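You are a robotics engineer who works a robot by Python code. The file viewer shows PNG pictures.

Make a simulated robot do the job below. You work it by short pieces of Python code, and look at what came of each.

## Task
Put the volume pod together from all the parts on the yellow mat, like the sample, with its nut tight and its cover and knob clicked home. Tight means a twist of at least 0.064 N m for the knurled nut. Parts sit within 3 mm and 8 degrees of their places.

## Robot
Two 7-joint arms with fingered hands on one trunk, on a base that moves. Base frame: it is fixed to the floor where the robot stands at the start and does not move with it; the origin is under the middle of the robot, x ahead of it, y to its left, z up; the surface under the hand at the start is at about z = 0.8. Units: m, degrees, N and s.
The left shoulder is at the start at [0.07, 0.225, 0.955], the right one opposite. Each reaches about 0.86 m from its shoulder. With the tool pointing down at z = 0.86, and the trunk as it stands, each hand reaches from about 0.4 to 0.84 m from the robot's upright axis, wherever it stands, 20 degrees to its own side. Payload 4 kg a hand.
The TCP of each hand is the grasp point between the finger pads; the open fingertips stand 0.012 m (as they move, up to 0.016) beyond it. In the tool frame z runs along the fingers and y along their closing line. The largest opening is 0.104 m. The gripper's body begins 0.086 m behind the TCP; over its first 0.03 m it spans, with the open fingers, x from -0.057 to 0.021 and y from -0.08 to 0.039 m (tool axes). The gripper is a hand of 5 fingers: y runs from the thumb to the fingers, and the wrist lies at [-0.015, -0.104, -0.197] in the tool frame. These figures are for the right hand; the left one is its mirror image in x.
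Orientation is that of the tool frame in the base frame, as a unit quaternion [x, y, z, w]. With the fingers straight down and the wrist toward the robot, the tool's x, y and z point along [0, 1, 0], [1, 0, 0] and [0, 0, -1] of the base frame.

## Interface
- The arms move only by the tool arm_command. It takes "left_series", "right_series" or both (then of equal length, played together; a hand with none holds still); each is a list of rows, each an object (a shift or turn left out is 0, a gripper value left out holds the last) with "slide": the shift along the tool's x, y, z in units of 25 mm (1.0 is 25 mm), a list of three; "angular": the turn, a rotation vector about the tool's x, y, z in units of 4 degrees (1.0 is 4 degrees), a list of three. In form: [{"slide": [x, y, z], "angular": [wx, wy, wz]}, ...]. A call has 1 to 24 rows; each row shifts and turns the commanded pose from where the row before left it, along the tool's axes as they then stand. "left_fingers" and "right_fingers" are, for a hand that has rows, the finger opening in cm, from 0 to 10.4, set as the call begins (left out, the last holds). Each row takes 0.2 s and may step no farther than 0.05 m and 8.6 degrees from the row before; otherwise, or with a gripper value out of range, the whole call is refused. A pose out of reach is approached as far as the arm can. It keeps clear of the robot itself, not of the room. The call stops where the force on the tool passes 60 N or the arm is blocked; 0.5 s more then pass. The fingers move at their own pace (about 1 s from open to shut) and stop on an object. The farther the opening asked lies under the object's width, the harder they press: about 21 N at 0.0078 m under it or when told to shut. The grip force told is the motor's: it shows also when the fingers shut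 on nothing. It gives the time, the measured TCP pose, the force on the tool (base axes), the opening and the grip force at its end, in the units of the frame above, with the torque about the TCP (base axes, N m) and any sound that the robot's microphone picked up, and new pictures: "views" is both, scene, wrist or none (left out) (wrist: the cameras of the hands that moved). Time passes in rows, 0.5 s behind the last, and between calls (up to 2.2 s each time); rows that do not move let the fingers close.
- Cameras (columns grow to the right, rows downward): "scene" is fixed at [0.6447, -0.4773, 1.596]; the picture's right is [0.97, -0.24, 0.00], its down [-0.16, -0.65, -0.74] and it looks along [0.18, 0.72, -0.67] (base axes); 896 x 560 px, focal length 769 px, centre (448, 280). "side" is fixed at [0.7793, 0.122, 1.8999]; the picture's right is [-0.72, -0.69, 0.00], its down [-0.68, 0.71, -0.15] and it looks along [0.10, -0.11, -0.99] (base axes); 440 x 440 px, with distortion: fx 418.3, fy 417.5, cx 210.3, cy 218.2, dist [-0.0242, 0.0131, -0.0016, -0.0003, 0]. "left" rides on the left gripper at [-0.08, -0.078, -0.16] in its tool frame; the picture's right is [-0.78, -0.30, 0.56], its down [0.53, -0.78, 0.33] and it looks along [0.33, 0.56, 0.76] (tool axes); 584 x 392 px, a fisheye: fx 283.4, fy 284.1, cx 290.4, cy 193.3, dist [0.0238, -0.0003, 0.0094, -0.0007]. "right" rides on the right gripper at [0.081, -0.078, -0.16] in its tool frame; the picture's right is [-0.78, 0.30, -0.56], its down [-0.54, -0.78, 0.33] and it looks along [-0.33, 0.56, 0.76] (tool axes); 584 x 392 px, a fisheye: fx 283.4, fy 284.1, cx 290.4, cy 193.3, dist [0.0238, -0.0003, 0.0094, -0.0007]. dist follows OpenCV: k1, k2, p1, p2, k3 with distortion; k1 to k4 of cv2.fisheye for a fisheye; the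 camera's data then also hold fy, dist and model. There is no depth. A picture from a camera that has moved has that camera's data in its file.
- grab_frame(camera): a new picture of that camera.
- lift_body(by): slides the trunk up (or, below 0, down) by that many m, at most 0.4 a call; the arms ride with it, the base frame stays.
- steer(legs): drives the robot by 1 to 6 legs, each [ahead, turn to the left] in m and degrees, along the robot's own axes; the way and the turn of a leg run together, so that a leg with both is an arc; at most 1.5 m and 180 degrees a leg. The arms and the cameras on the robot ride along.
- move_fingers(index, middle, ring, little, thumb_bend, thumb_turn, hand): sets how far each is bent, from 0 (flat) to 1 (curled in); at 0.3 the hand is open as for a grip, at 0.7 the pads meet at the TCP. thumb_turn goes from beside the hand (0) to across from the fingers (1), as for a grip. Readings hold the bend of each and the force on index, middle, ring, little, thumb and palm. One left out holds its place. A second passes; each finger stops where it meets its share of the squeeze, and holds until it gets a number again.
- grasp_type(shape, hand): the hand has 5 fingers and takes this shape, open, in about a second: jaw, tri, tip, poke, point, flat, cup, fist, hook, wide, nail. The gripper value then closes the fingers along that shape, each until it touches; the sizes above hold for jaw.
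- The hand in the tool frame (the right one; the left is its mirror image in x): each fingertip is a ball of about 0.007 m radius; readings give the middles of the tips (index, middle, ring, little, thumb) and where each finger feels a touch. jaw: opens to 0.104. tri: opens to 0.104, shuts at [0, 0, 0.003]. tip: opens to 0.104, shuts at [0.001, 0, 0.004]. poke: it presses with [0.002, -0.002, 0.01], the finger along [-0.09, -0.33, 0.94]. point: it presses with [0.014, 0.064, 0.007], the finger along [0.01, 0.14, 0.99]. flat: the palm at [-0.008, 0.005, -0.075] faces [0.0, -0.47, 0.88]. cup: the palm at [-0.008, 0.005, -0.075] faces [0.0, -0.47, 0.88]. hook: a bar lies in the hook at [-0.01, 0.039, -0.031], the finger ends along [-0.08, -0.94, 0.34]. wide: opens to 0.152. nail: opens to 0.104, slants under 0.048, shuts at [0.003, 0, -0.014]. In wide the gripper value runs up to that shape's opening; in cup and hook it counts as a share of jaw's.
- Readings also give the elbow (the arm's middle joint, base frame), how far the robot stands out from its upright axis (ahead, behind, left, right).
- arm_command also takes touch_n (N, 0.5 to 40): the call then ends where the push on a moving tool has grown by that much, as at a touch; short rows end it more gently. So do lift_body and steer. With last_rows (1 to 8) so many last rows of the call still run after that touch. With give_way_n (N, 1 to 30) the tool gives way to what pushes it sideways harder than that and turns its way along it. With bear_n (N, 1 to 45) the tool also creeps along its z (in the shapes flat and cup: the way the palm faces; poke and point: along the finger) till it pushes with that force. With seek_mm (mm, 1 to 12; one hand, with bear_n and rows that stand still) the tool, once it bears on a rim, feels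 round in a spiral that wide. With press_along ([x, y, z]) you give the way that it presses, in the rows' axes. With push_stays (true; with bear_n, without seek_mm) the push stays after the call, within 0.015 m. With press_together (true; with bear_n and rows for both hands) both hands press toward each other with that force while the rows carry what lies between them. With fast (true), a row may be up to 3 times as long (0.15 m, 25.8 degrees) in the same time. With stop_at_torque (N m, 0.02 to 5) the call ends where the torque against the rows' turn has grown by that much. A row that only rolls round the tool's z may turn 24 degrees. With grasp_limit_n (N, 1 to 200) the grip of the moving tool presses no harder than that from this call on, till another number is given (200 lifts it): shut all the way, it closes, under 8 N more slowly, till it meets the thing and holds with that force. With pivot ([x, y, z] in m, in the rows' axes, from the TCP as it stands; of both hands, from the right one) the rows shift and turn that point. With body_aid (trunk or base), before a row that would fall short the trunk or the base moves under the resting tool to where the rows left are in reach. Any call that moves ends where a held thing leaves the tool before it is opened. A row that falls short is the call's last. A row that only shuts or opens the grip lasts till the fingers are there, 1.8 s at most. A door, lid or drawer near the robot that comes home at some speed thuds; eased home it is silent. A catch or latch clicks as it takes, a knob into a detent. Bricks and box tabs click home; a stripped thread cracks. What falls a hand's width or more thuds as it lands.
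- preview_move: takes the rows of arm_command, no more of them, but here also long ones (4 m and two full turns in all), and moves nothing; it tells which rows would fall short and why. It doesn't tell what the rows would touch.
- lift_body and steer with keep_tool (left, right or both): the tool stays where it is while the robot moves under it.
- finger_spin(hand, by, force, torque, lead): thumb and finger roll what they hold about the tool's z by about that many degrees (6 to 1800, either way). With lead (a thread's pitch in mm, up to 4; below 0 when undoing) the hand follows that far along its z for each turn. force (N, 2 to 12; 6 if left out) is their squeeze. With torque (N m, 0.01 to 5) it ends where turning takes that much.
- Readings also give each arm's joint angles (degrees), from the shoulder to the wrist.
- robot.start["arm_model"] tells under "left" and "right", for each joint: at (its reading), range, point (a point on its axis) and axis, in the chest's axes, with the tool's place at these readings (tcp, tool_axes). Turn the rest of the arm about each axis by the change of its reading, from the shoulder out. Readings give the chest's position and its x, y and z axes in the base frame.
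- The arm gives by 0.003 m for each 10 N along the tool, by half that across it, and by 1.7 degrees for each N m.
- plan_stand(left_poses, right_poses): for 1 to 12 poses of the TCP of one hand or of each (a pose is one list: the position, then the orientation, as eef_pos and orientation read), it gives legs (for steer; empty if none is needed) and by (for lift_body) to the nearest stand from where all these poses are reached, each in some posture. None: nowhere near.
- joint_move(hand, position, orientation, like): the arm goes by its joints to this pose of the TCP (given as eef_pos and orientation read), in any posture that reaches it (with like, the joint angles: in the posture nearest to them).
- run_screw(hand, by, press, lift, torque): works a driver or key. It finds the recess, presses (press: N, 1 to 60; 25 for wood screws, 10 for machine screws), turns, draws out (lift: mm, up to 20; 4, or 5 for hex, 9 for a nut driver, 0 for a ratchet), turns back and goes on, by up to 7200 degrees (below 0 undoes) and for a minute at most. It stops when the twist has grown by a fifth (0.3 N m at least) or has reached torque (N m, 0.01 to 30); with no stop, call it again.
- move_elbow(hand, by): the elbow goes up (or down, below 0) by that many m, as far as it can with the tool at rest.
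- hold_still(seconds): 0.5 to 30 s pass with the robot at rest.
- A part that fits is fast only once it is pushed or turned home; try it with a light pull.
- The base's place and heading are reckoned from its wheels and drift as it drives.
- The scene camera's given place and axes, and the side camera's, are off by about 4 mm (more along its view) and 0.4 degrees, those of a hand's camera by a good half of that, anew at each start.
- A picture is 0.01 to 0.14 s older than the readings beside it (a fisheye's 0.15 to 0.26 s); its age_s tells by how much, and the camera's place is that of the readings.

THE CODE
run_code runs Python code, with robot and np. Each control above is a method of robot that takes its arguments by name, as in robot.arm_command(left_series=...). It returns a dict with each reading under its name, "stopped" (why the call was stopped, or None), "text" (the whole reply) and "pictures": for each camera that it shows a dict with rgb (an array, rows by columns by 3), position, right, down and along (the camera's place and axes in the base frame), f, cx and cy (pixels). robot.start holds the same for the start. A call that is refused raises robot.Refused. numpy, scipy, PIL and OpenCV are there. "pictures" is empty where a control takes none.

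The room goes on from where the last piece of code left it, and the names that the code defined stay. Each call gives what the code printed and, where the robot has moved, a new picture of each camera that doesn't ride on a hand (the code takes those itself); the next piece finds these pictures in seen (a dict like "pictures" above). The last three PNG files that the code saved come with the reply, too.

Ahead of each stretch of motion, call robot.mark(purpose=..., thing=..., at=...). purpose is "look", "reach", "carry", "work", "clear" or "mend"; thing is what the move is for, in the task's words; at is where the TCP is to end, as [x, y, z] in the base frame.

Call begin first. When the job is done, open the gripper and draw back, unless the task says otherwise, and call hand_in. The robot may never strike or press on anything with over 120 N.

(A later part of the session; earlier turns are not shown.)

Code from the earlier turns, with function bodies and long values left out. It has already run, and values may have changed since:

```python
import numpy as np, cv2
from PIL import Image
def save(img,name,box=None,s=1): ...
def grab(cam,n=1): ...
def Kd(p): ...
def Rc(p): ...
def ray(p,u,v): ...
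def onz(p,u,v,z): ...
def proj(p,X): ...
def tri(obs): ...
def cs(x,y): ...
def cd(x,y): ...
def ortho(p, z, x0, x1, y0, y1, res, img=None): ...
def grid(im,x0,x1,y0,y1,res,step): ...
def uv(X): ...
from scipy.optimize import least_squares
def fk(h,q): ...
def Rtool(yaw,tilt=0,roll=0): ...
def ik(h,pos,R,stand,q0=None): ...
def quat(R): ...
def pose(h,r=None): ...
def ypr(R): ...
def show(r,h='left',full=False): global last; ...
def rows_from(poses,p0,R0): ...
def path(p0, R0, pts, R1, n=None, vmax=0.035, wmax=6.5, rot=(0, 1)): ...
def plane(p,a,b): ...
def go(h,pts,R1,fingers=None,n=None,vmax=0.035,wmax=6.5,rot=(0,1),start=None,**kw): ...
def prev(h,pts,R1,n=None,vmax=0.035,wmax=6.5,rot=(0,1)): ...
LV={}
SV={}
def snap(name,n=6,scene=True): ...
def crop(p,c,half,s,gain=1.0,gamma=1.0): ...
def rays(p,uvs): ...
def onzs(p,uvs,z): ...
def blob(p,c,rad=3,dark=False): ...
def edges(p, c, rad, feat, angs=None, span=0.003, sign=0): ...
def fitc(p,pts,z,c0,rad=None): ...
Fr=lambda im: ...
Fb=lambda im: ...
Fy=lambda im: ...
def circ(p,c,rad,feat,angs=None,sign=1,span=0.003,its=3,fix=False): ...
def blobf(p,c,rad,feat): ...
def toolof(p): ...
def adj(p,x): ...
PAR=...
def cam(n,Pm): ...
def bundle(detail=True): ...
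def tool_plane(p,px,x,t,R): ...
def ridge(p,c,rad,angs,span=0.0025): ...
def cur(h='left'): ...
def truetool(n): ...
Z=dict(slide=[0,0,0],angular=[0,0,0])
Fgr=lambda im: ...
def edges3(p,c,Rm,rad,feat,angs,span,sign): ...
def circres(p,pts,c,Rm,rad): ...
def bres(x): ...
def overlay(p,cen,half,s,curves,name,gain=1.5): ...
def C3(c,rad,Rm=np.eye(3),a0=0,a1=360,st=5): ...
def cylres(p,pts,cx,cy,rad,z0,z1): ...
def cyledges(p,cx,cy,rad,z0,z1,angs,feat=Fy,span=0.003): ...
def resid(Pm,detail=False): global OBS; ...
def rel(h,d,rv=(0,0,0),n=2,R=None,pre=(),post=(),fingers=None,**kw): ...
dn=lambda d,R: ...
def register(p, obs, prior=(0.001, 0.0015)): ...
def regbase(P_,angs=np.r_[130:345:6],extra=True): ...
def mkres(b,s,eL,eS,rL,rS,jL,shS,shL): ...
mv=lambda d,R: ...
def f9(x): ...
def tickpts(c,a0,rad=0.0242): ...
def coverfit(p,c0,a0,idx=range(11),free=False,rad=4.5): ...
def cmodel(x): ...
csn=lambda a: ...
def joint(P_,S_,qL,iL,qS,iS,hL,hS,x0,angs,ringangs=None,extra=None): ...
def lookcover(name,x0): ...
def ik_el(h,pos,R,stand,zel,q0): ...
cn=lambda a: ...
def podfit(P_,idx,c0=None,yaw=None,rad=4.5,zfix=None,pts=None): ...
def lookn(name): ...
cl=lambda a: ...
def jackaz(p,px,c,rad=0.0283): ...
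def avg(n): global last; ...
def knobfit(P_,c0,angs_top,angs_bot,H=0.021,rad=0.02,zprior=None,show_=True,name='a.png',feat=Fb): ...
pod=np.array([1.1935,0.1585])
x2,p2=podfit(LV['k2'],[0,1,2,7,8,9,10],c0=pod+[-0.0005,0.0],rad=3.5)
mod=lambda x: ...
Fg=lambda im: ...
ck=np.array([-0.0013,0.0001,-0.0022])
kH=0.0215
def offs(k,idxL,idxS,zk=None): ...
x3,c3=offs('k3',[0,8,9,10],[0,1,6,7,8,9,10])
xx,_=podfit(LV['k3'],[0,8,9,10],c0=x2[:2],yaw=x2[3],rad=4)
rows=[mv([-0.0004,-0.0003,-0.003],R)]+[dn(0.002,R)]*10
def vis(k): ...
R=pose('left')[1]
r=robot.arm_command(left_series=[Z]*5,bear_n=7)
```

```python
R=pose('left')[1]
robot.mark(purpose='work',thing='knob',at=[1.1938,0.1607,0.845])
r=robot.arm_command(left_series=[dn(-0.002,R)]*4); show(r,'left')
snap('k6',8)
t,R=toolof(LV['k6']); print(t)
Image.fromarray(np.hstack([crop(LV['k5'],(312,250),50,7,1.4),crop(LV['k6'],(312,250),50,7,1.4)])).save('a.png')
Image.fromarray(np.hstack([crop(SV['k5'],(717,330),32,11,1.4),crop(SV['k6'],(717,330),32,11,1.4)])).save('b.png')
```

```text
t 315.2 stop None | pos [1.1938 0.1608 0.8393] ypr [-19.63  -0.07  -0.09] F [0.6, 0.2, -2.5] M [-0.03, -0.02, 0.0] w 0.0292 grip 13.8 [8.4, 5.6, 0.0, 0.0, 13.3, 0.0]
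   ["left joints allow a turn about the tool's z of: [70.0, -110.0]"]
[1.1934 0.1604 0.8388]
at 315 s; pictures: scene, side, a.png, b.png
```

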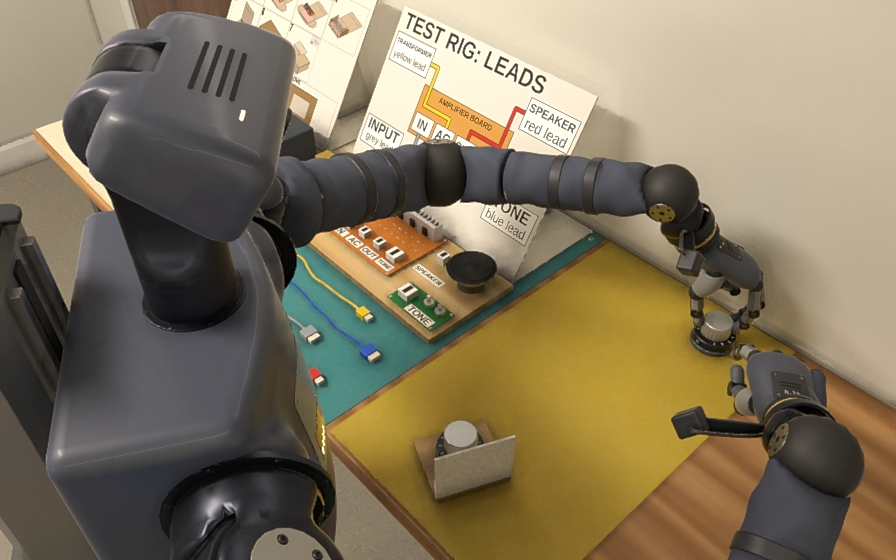

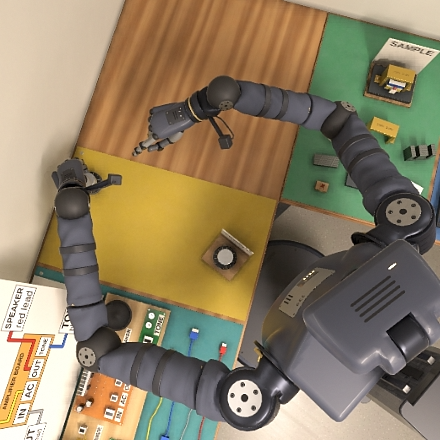

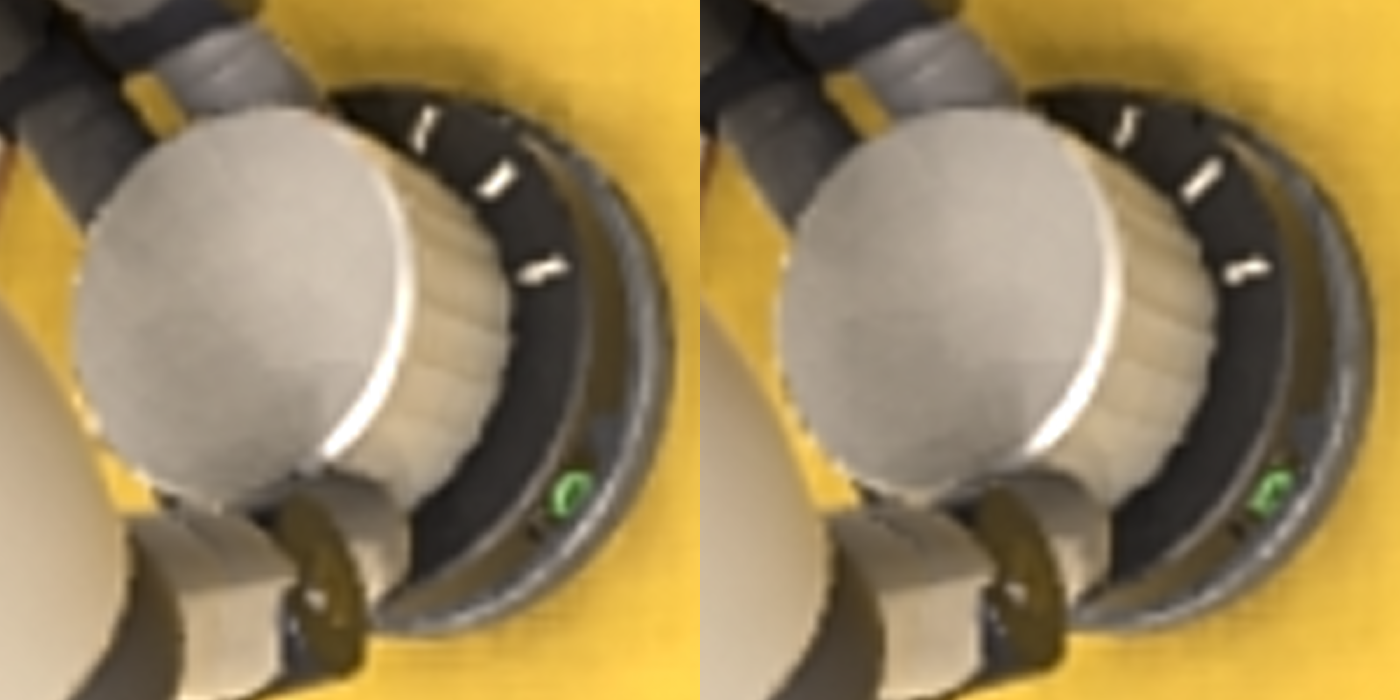

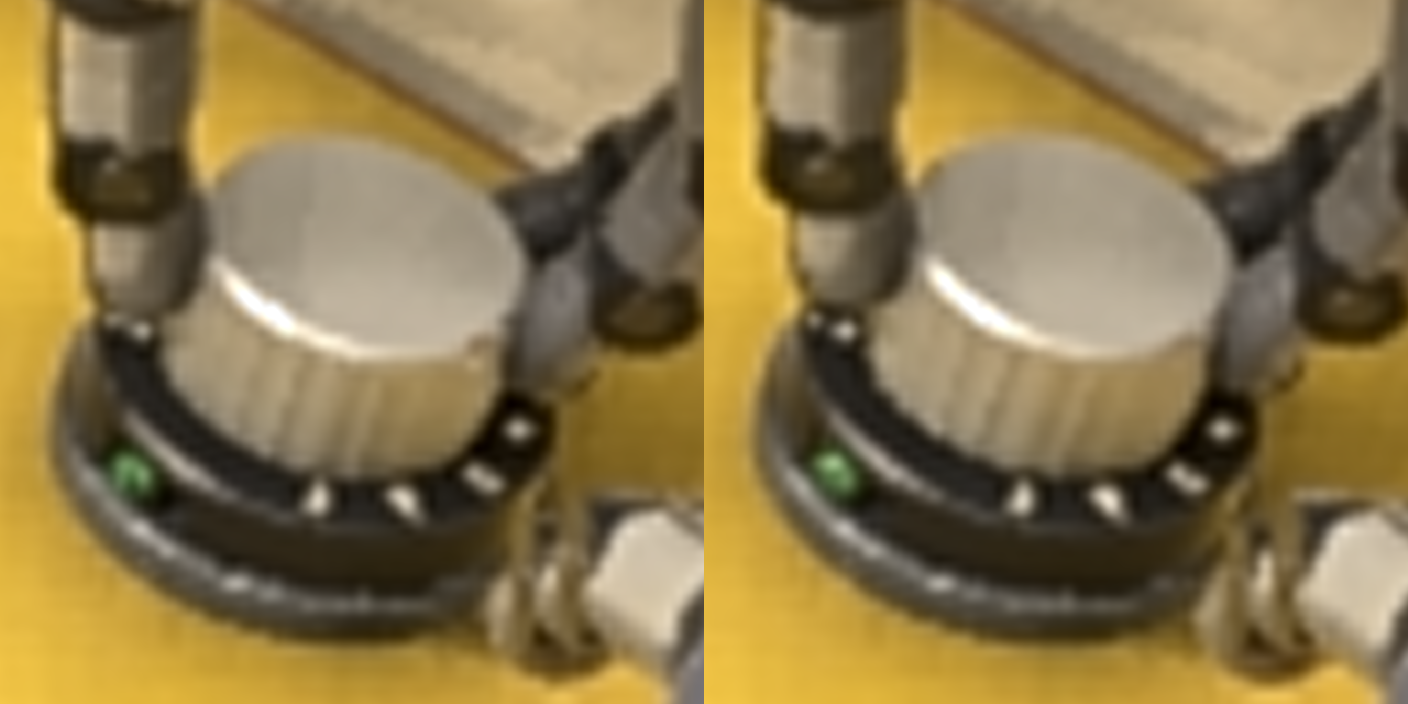

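```python
r=robot.hold_still(seconds=1.5); show(r,'left'); print(r['left_mean force'],r['left_touch'])
```

```text
t 316.7 stop None | pos [1.1941 0.1609 0.8395] ypr [-19.63  -0.07  -0.09] F [0.8, 0.3, -3.1] M [0.02, -0.04, -0.01] w 0.0295 grip 19.8 [11.2, 7.9, 0.1, 0.1, 18.5, 0.1]
[-0.05, -0.02, -2.73] [[-0.0083, 0.0177, 0.0039], [0.0077, 0.0161, 0.0039], None, None, [-0.001, -0.0202, 0.0019]]
at 317 s; pictures: scene, side
```

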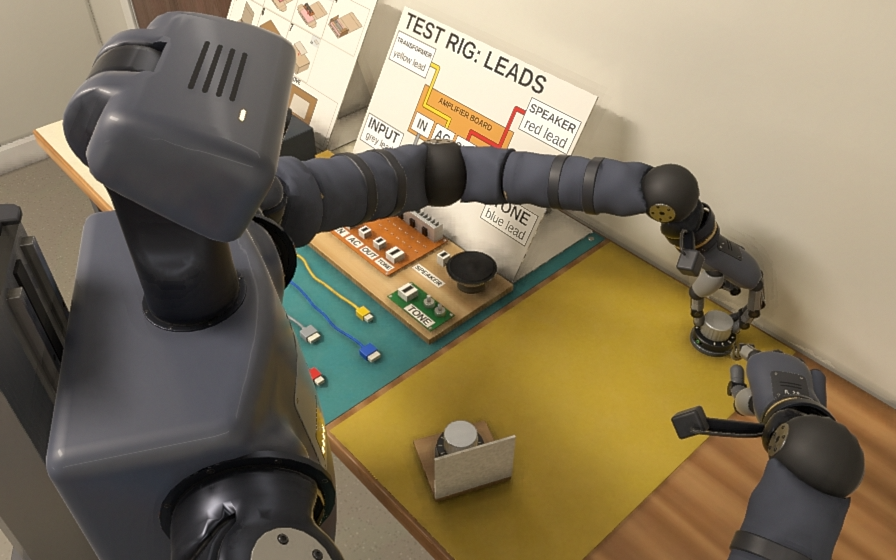

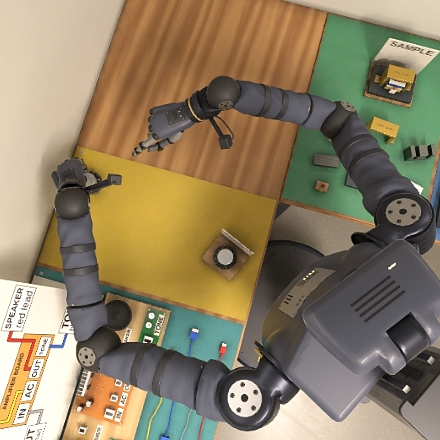

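```python
p0,R=pose('left')
end=p0+np.array([-0.10,0.03,0.12])
robot.mark(purpose='clear',thing='volume pod',at=[float(v) for v in end])
r=robot.arm_command(left_series=[dn(0.0015,R),dn(0.001,R)]); show(r,'left')
p0,R=pose('left')
rows=[Z,Z]+rows_from(path(p0,R,[p0+[0,0,0.05],p0+[0,0,0.10],end],R,n=8),p0,R)
r=robot.arm_command(left_series=rows,left_fingers=5.8); show(r,'left')
snap('f0',8)
Image.fromarray(np.hstack([crop(SV['f0'],(717,330),32,11,1.4),crop(SV['f0'],(460,443),32,11,1.3)])).save('a.png')
pf=adj(LV['f0'],PAR['Lc']); c=proj(pf,np.r_[pod,0.825])[0]
Image.fromarray(crop(LV['f0'],(int(c[0]),int(c[1])),40,11,1.4)).save('b.png')
Sd=grab('side',8)
Image.fromarray(np.hstack([crop(Sd,(90,182),18,20,1.2),crop(Sd,(225,257),18,20,1.2)])).save('c.png')
```

```text
t 318.1 stop None | pos [1.1945 0.1605 0.8388] ypr [-19.38   0.09  -0.07] F [1.6, 0.4, 2.0] M [-0.05, -0.07, 0.03] w 0.0302 grip 19.1 [9.0, 6.7, 0.1, 0.0, 12.9, 0.0]
   ["left joints allow a turn about the tool's z of: [70.0, -110.0]"]
t 322.4 stop None | pos [1.0925 0.1905 0.9611] ypr [-19.38  -0.07  -0.09] F [-0.1, -0.3, -0.2] M [0.01, 0.0, 0.03] w 0.0581 grip 0.1 [0.1, 0.1, 0.0, 0.0, 0.1, 0.0]
   ["left joints allow a turn about the tool's z of: [130.0, -170.0]"]
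at 322 s; pictures: scene, side, a.png, b.png, c.png
```

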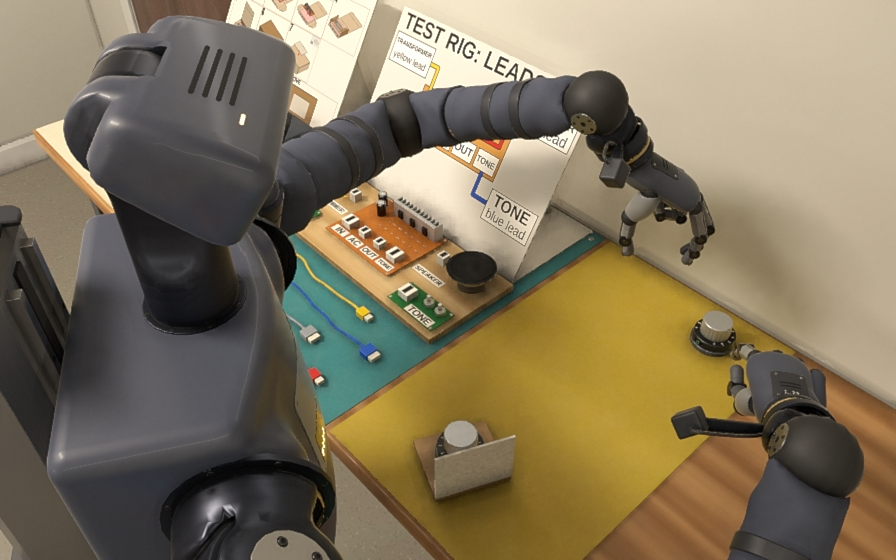

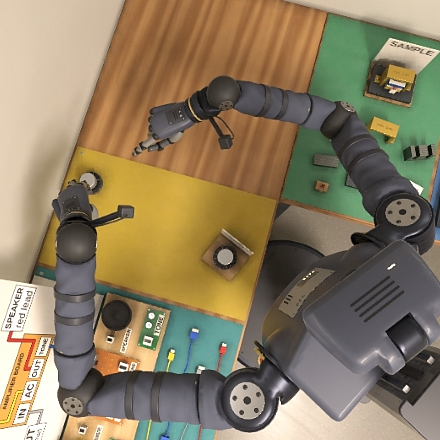

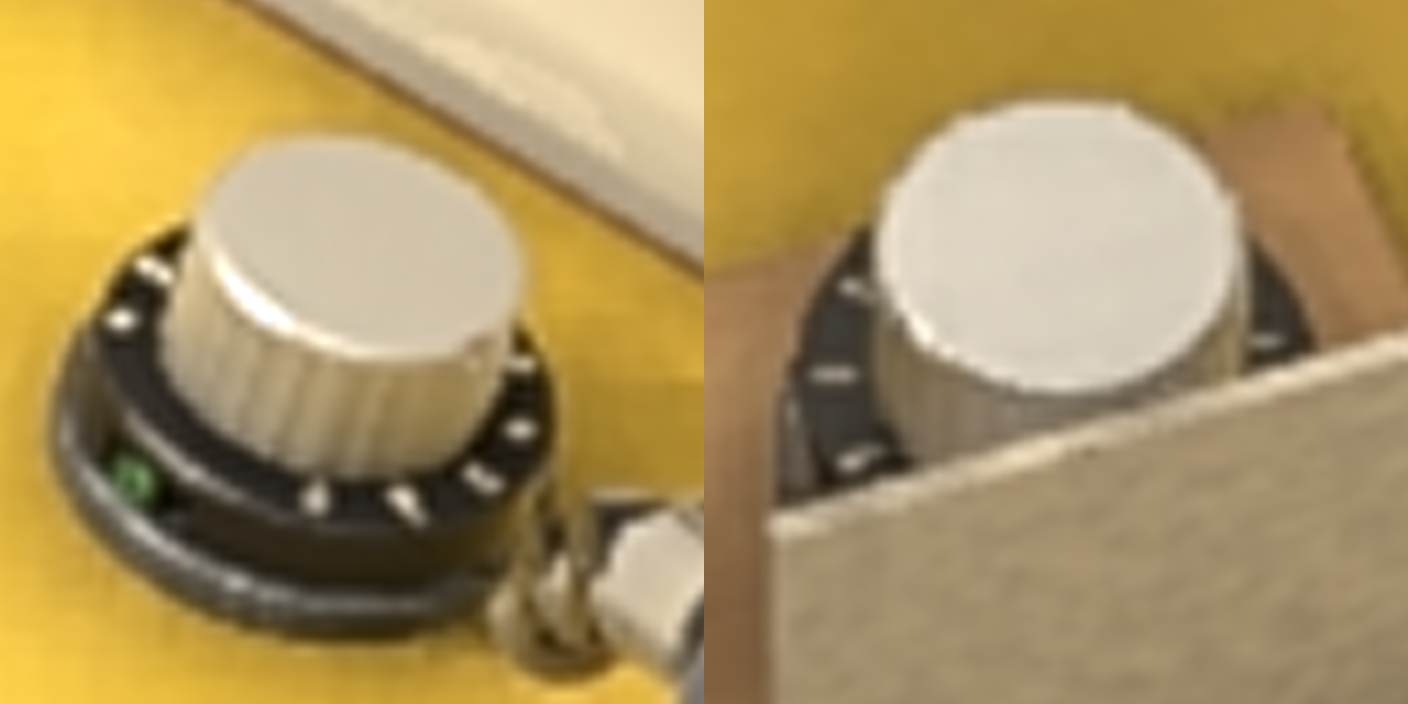

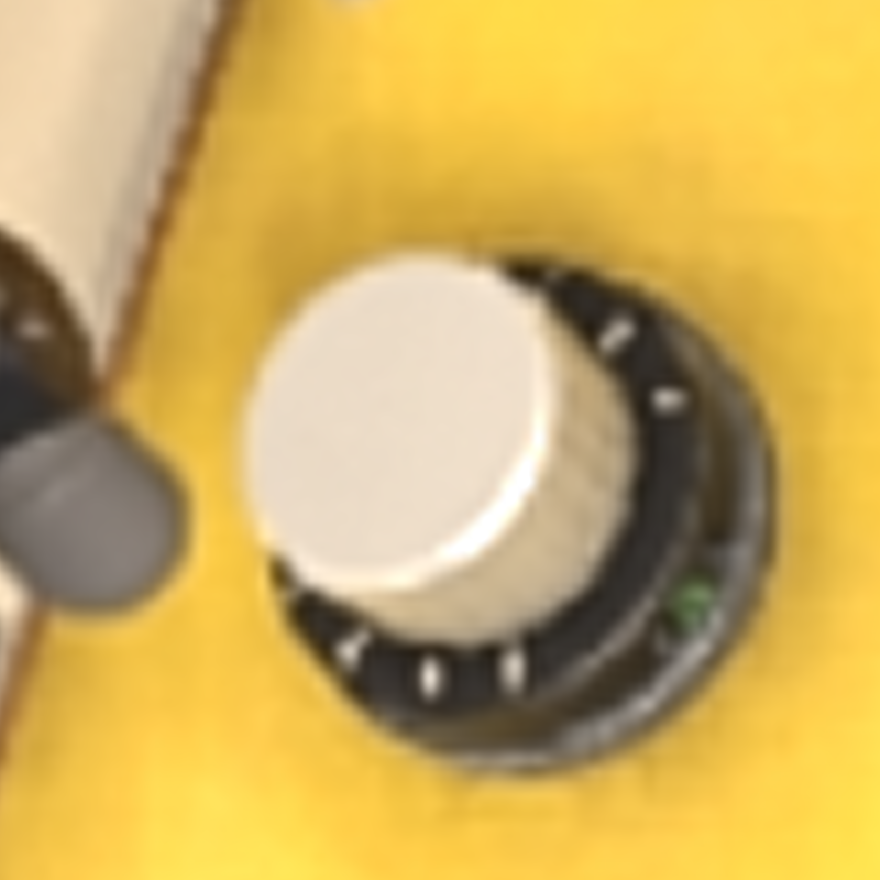

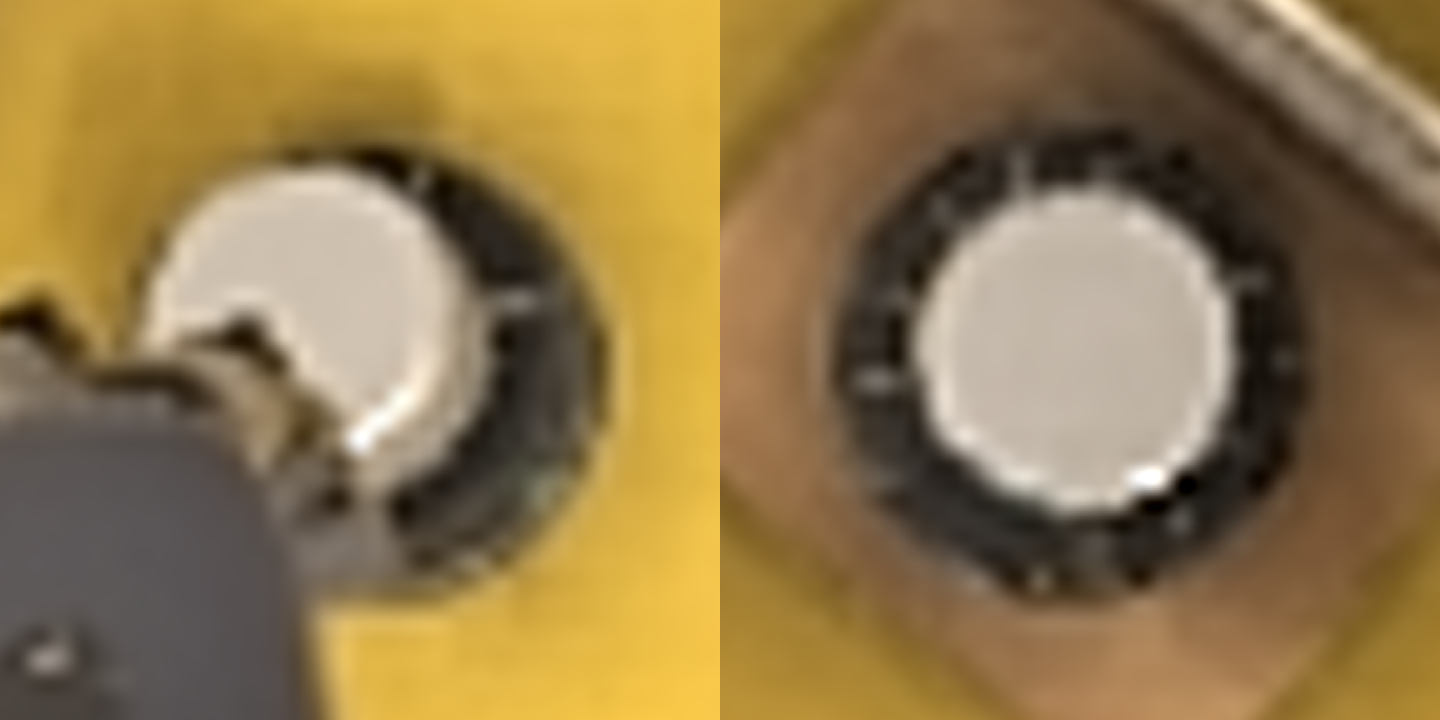

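```python
# jack azimuth against the cover's ticks
def jack2(k,idx):
    x,p=podfit(LV[k],idx,c0=x3[:2],yaw=x3[3],rad=3.5)
    im=LV[k]['f32']; g=im[...,1]-0.5*(im[...,0]+im[...,2])
    J=np.r_[x[:2]+0.029*np.array([np.cos(x[3]),np.sin(x[3])]),x[2]-0.008]; c=proj(p,J)[0]
    yy,xx=np.mgrid[0:im.shape[0],0:im.shape[1]]; m=(xx-c[0])**2+(yy-c[1])**2<64
    w=np.clip(np.minimum(im[...,1]-im[...,0],im[...,1]-im[...,2])-8,0,None)*m
    u=(w*xx).sum()/w.sum(); v=(w*yy).sum()/w.sum()
    for dz in [0.006,0.008,0.010]:
        X=onz(p,u,v,x[2]-dz); d=X[:2]-x[:2]; print(k,dz,'r',np.hypot(*d).round(4),'az off',((np.degrees(np.arctan2(d[1],d[0])-x[3])+180)%360-180).round(1))
jack2('k2',[0,1,2,7,8,9,10]); jack2('k3',[0,8,9,10]); jack2('f0',[0,1,2,9,10])
S0=robot.start['pictures']['scene']['rgb']; S1=SV['f0']['rgb']
Image.fromarray(np.vstack([S0,S1])).save('a.png')
D0=robot.start['pictures']['side']['rgb']; D1=Sd['rgb']
Image.fromarray(np.hstack([D0,D1])).resize((1760,880)).save('b.png')
Image.fromarray(crop(LV['k3'],(345,275),24,18,2.4)).save('c.png')
```

```text
pod [1.1937 0.1593 0.8176] 193.2 in tool [ 0.0019 -0.0024  0.0797] res [-0.2 -0.5  0.   0.4 -0.2  0.4 -0.7  0.1  0.4 -0.9  0.5  0.1  0.   0.1 -0.9] sd [0.0003 0.0002 0.0007]
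k2 0.006 r 0.0294 az off -3.1
k2 0.008 r 0.0287 az off -3.6
k2 0.01 r 0.0281 az off -4.2
pod [1.1935 0.1605 0.8181] 194.5 in tool [-0.0017 -0.0003  0.041 ] res [ 0.2  0.2 -0.1 -0.4  0.2 -0.5 -0.3  0.7 -0.4] sd [0.0004 0.0002 0.0007]
k3 0.006 r 0.0294 az off -3.2
k3 0.008 r 0.0286 az off -3.7
k3 0.01 r 0.0279 az off -4.3
pod [1.1959 0.1653 0.8162] 201.4 in tool [0.0109 0.1067 0.1439] res [ -0.8  21.9  -8.1  12.5  11.2  -0.1  -0.5 -12.2   6.2  -5.6  -2.3] sd [0.0023 0.0005 0.0039]
f0 0.006 r 0.0339 az off -1.5
f0 0.008 r 0.0328 az off -0.9
f0 0.01 r 0.0317 az off -0.4
at 322 s; pictures: a.png, b.png, c.png
```

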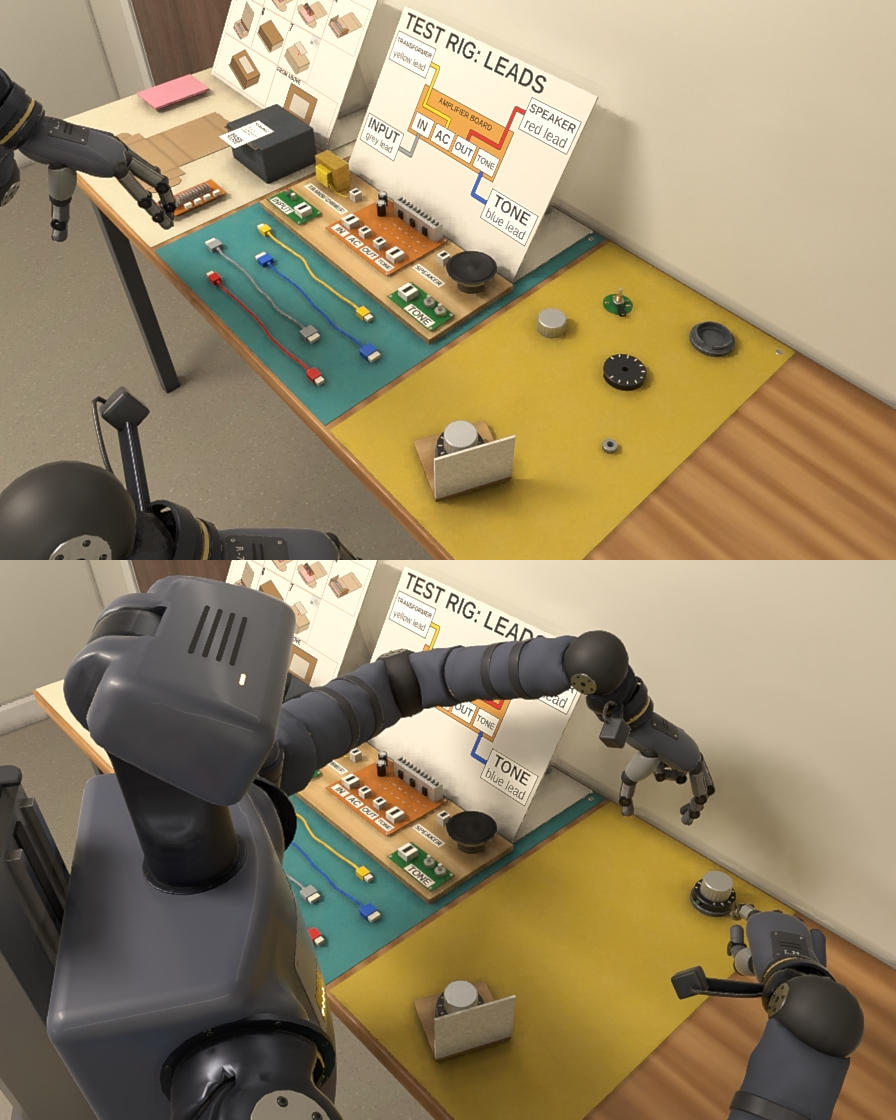

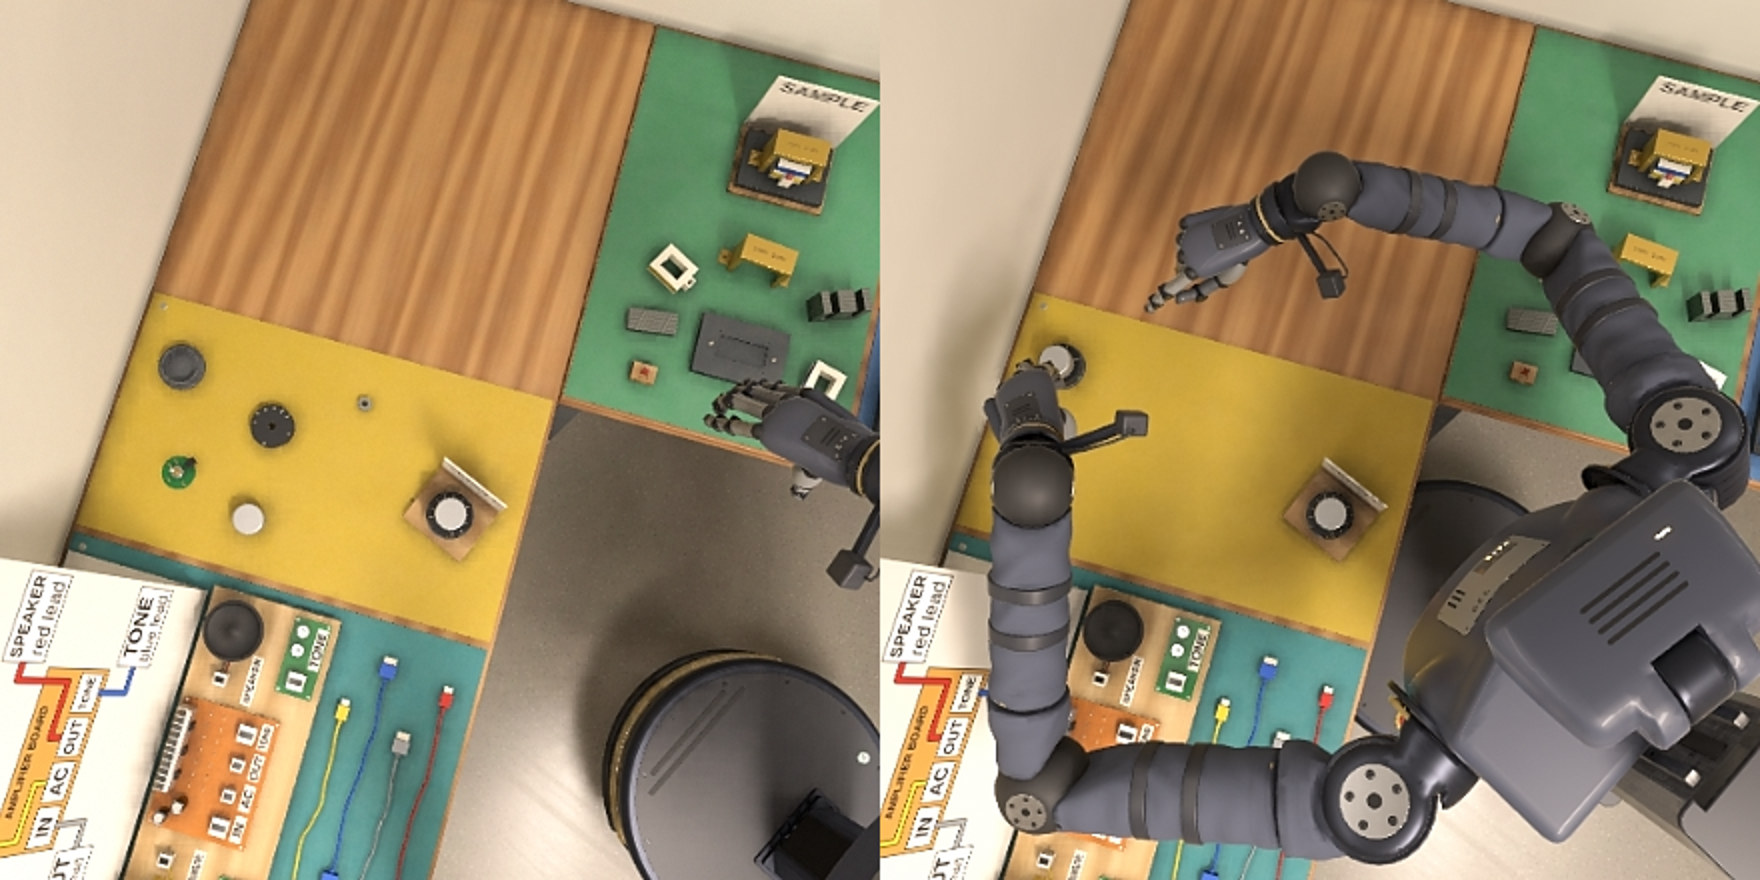

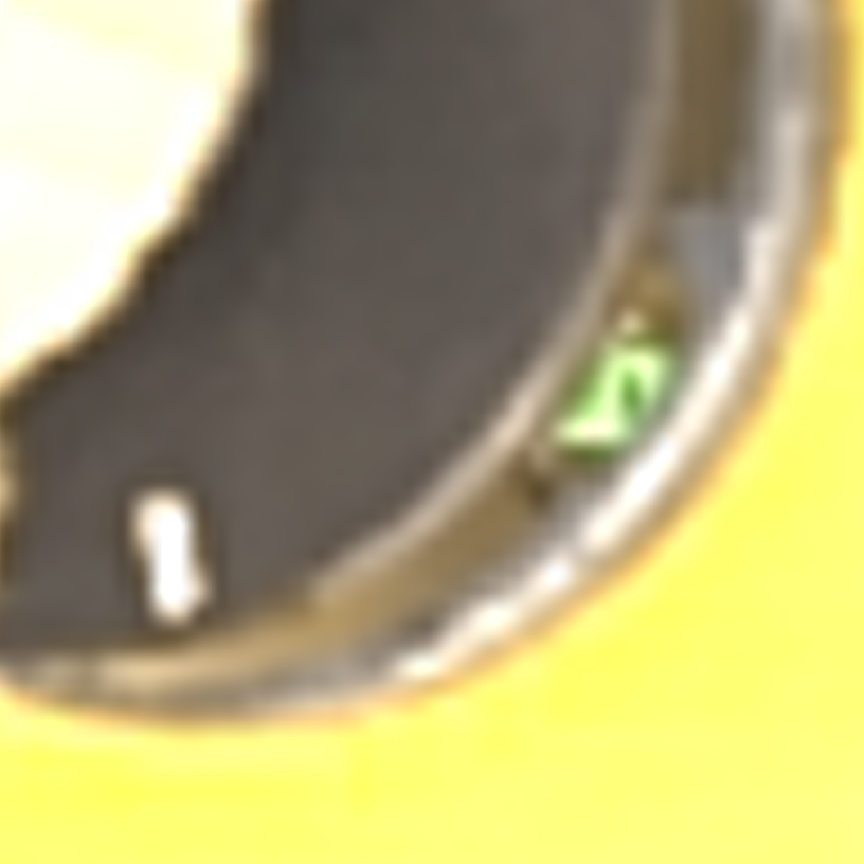

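```python
robot.mark(purpose='clear',thing='volume pod',at=[float(v) for v in pose('right')[0]])
r=robot.grasp_type(shape='jaw',hand='right'); show(r,'right'); show(r,'left')
S=grab('scene',4)
Image.fromarray(np.hstack([crop(SV['f0'],(717,330),32,11,1.4),crop(S,(717,330),32,11,1.4)])).save('a.png')
```

```text
t 323.3 stop None | pos [ 1.1084 -0.0287  0.9063] ypr [61.85 22.04 -0.18] F [-0.3, 0.6, 0.1] M [-0.02, 0.0, 0.01] w 0.0926 grip 0.1 [0.0, 0.1, 0.1, 0.0, 0.1, 0.1]
t 323.3 stop None | pos [1.093  0.1906 0.9608] ypr [-19.38  -0.07  -0.09] F [-0.4, 0.4, -0.1] M [0.01, 0.0, -0.03] w 0.0581 grip 0.1 [0.1, 0.0, 0.0, 0.0, 0.0, 0.0]
at 325 s; pictures: scene, side, a.png
```

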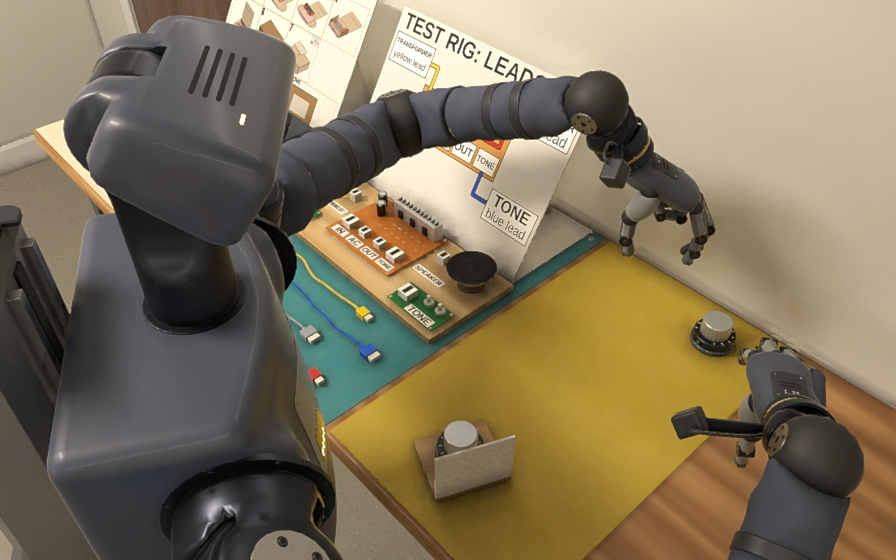

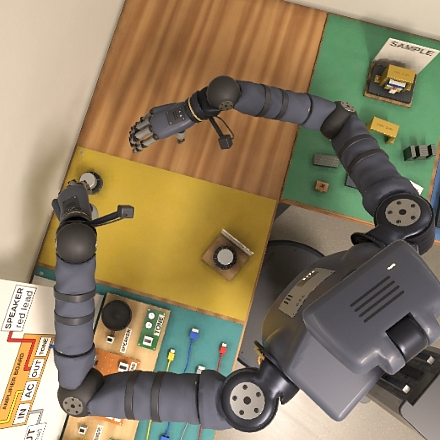

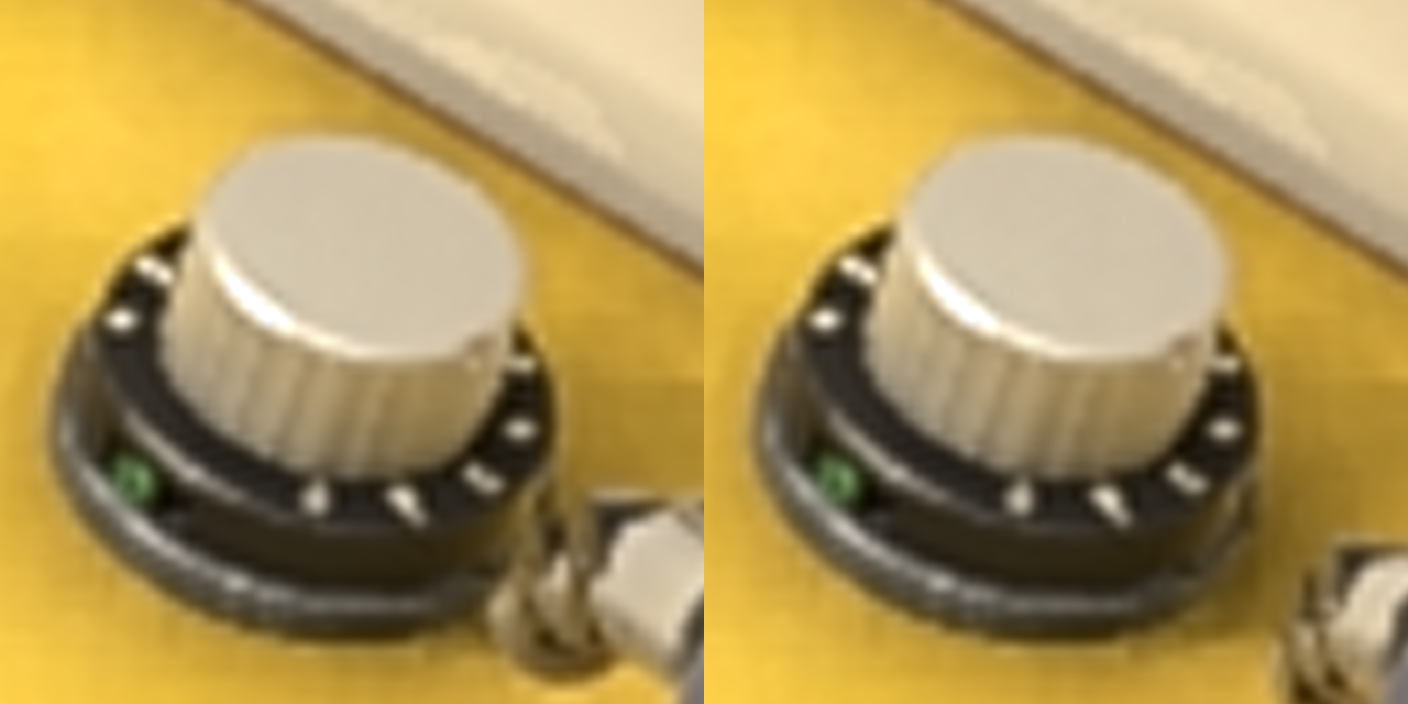

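Request:
hand_in()

```text
Handed in.
```

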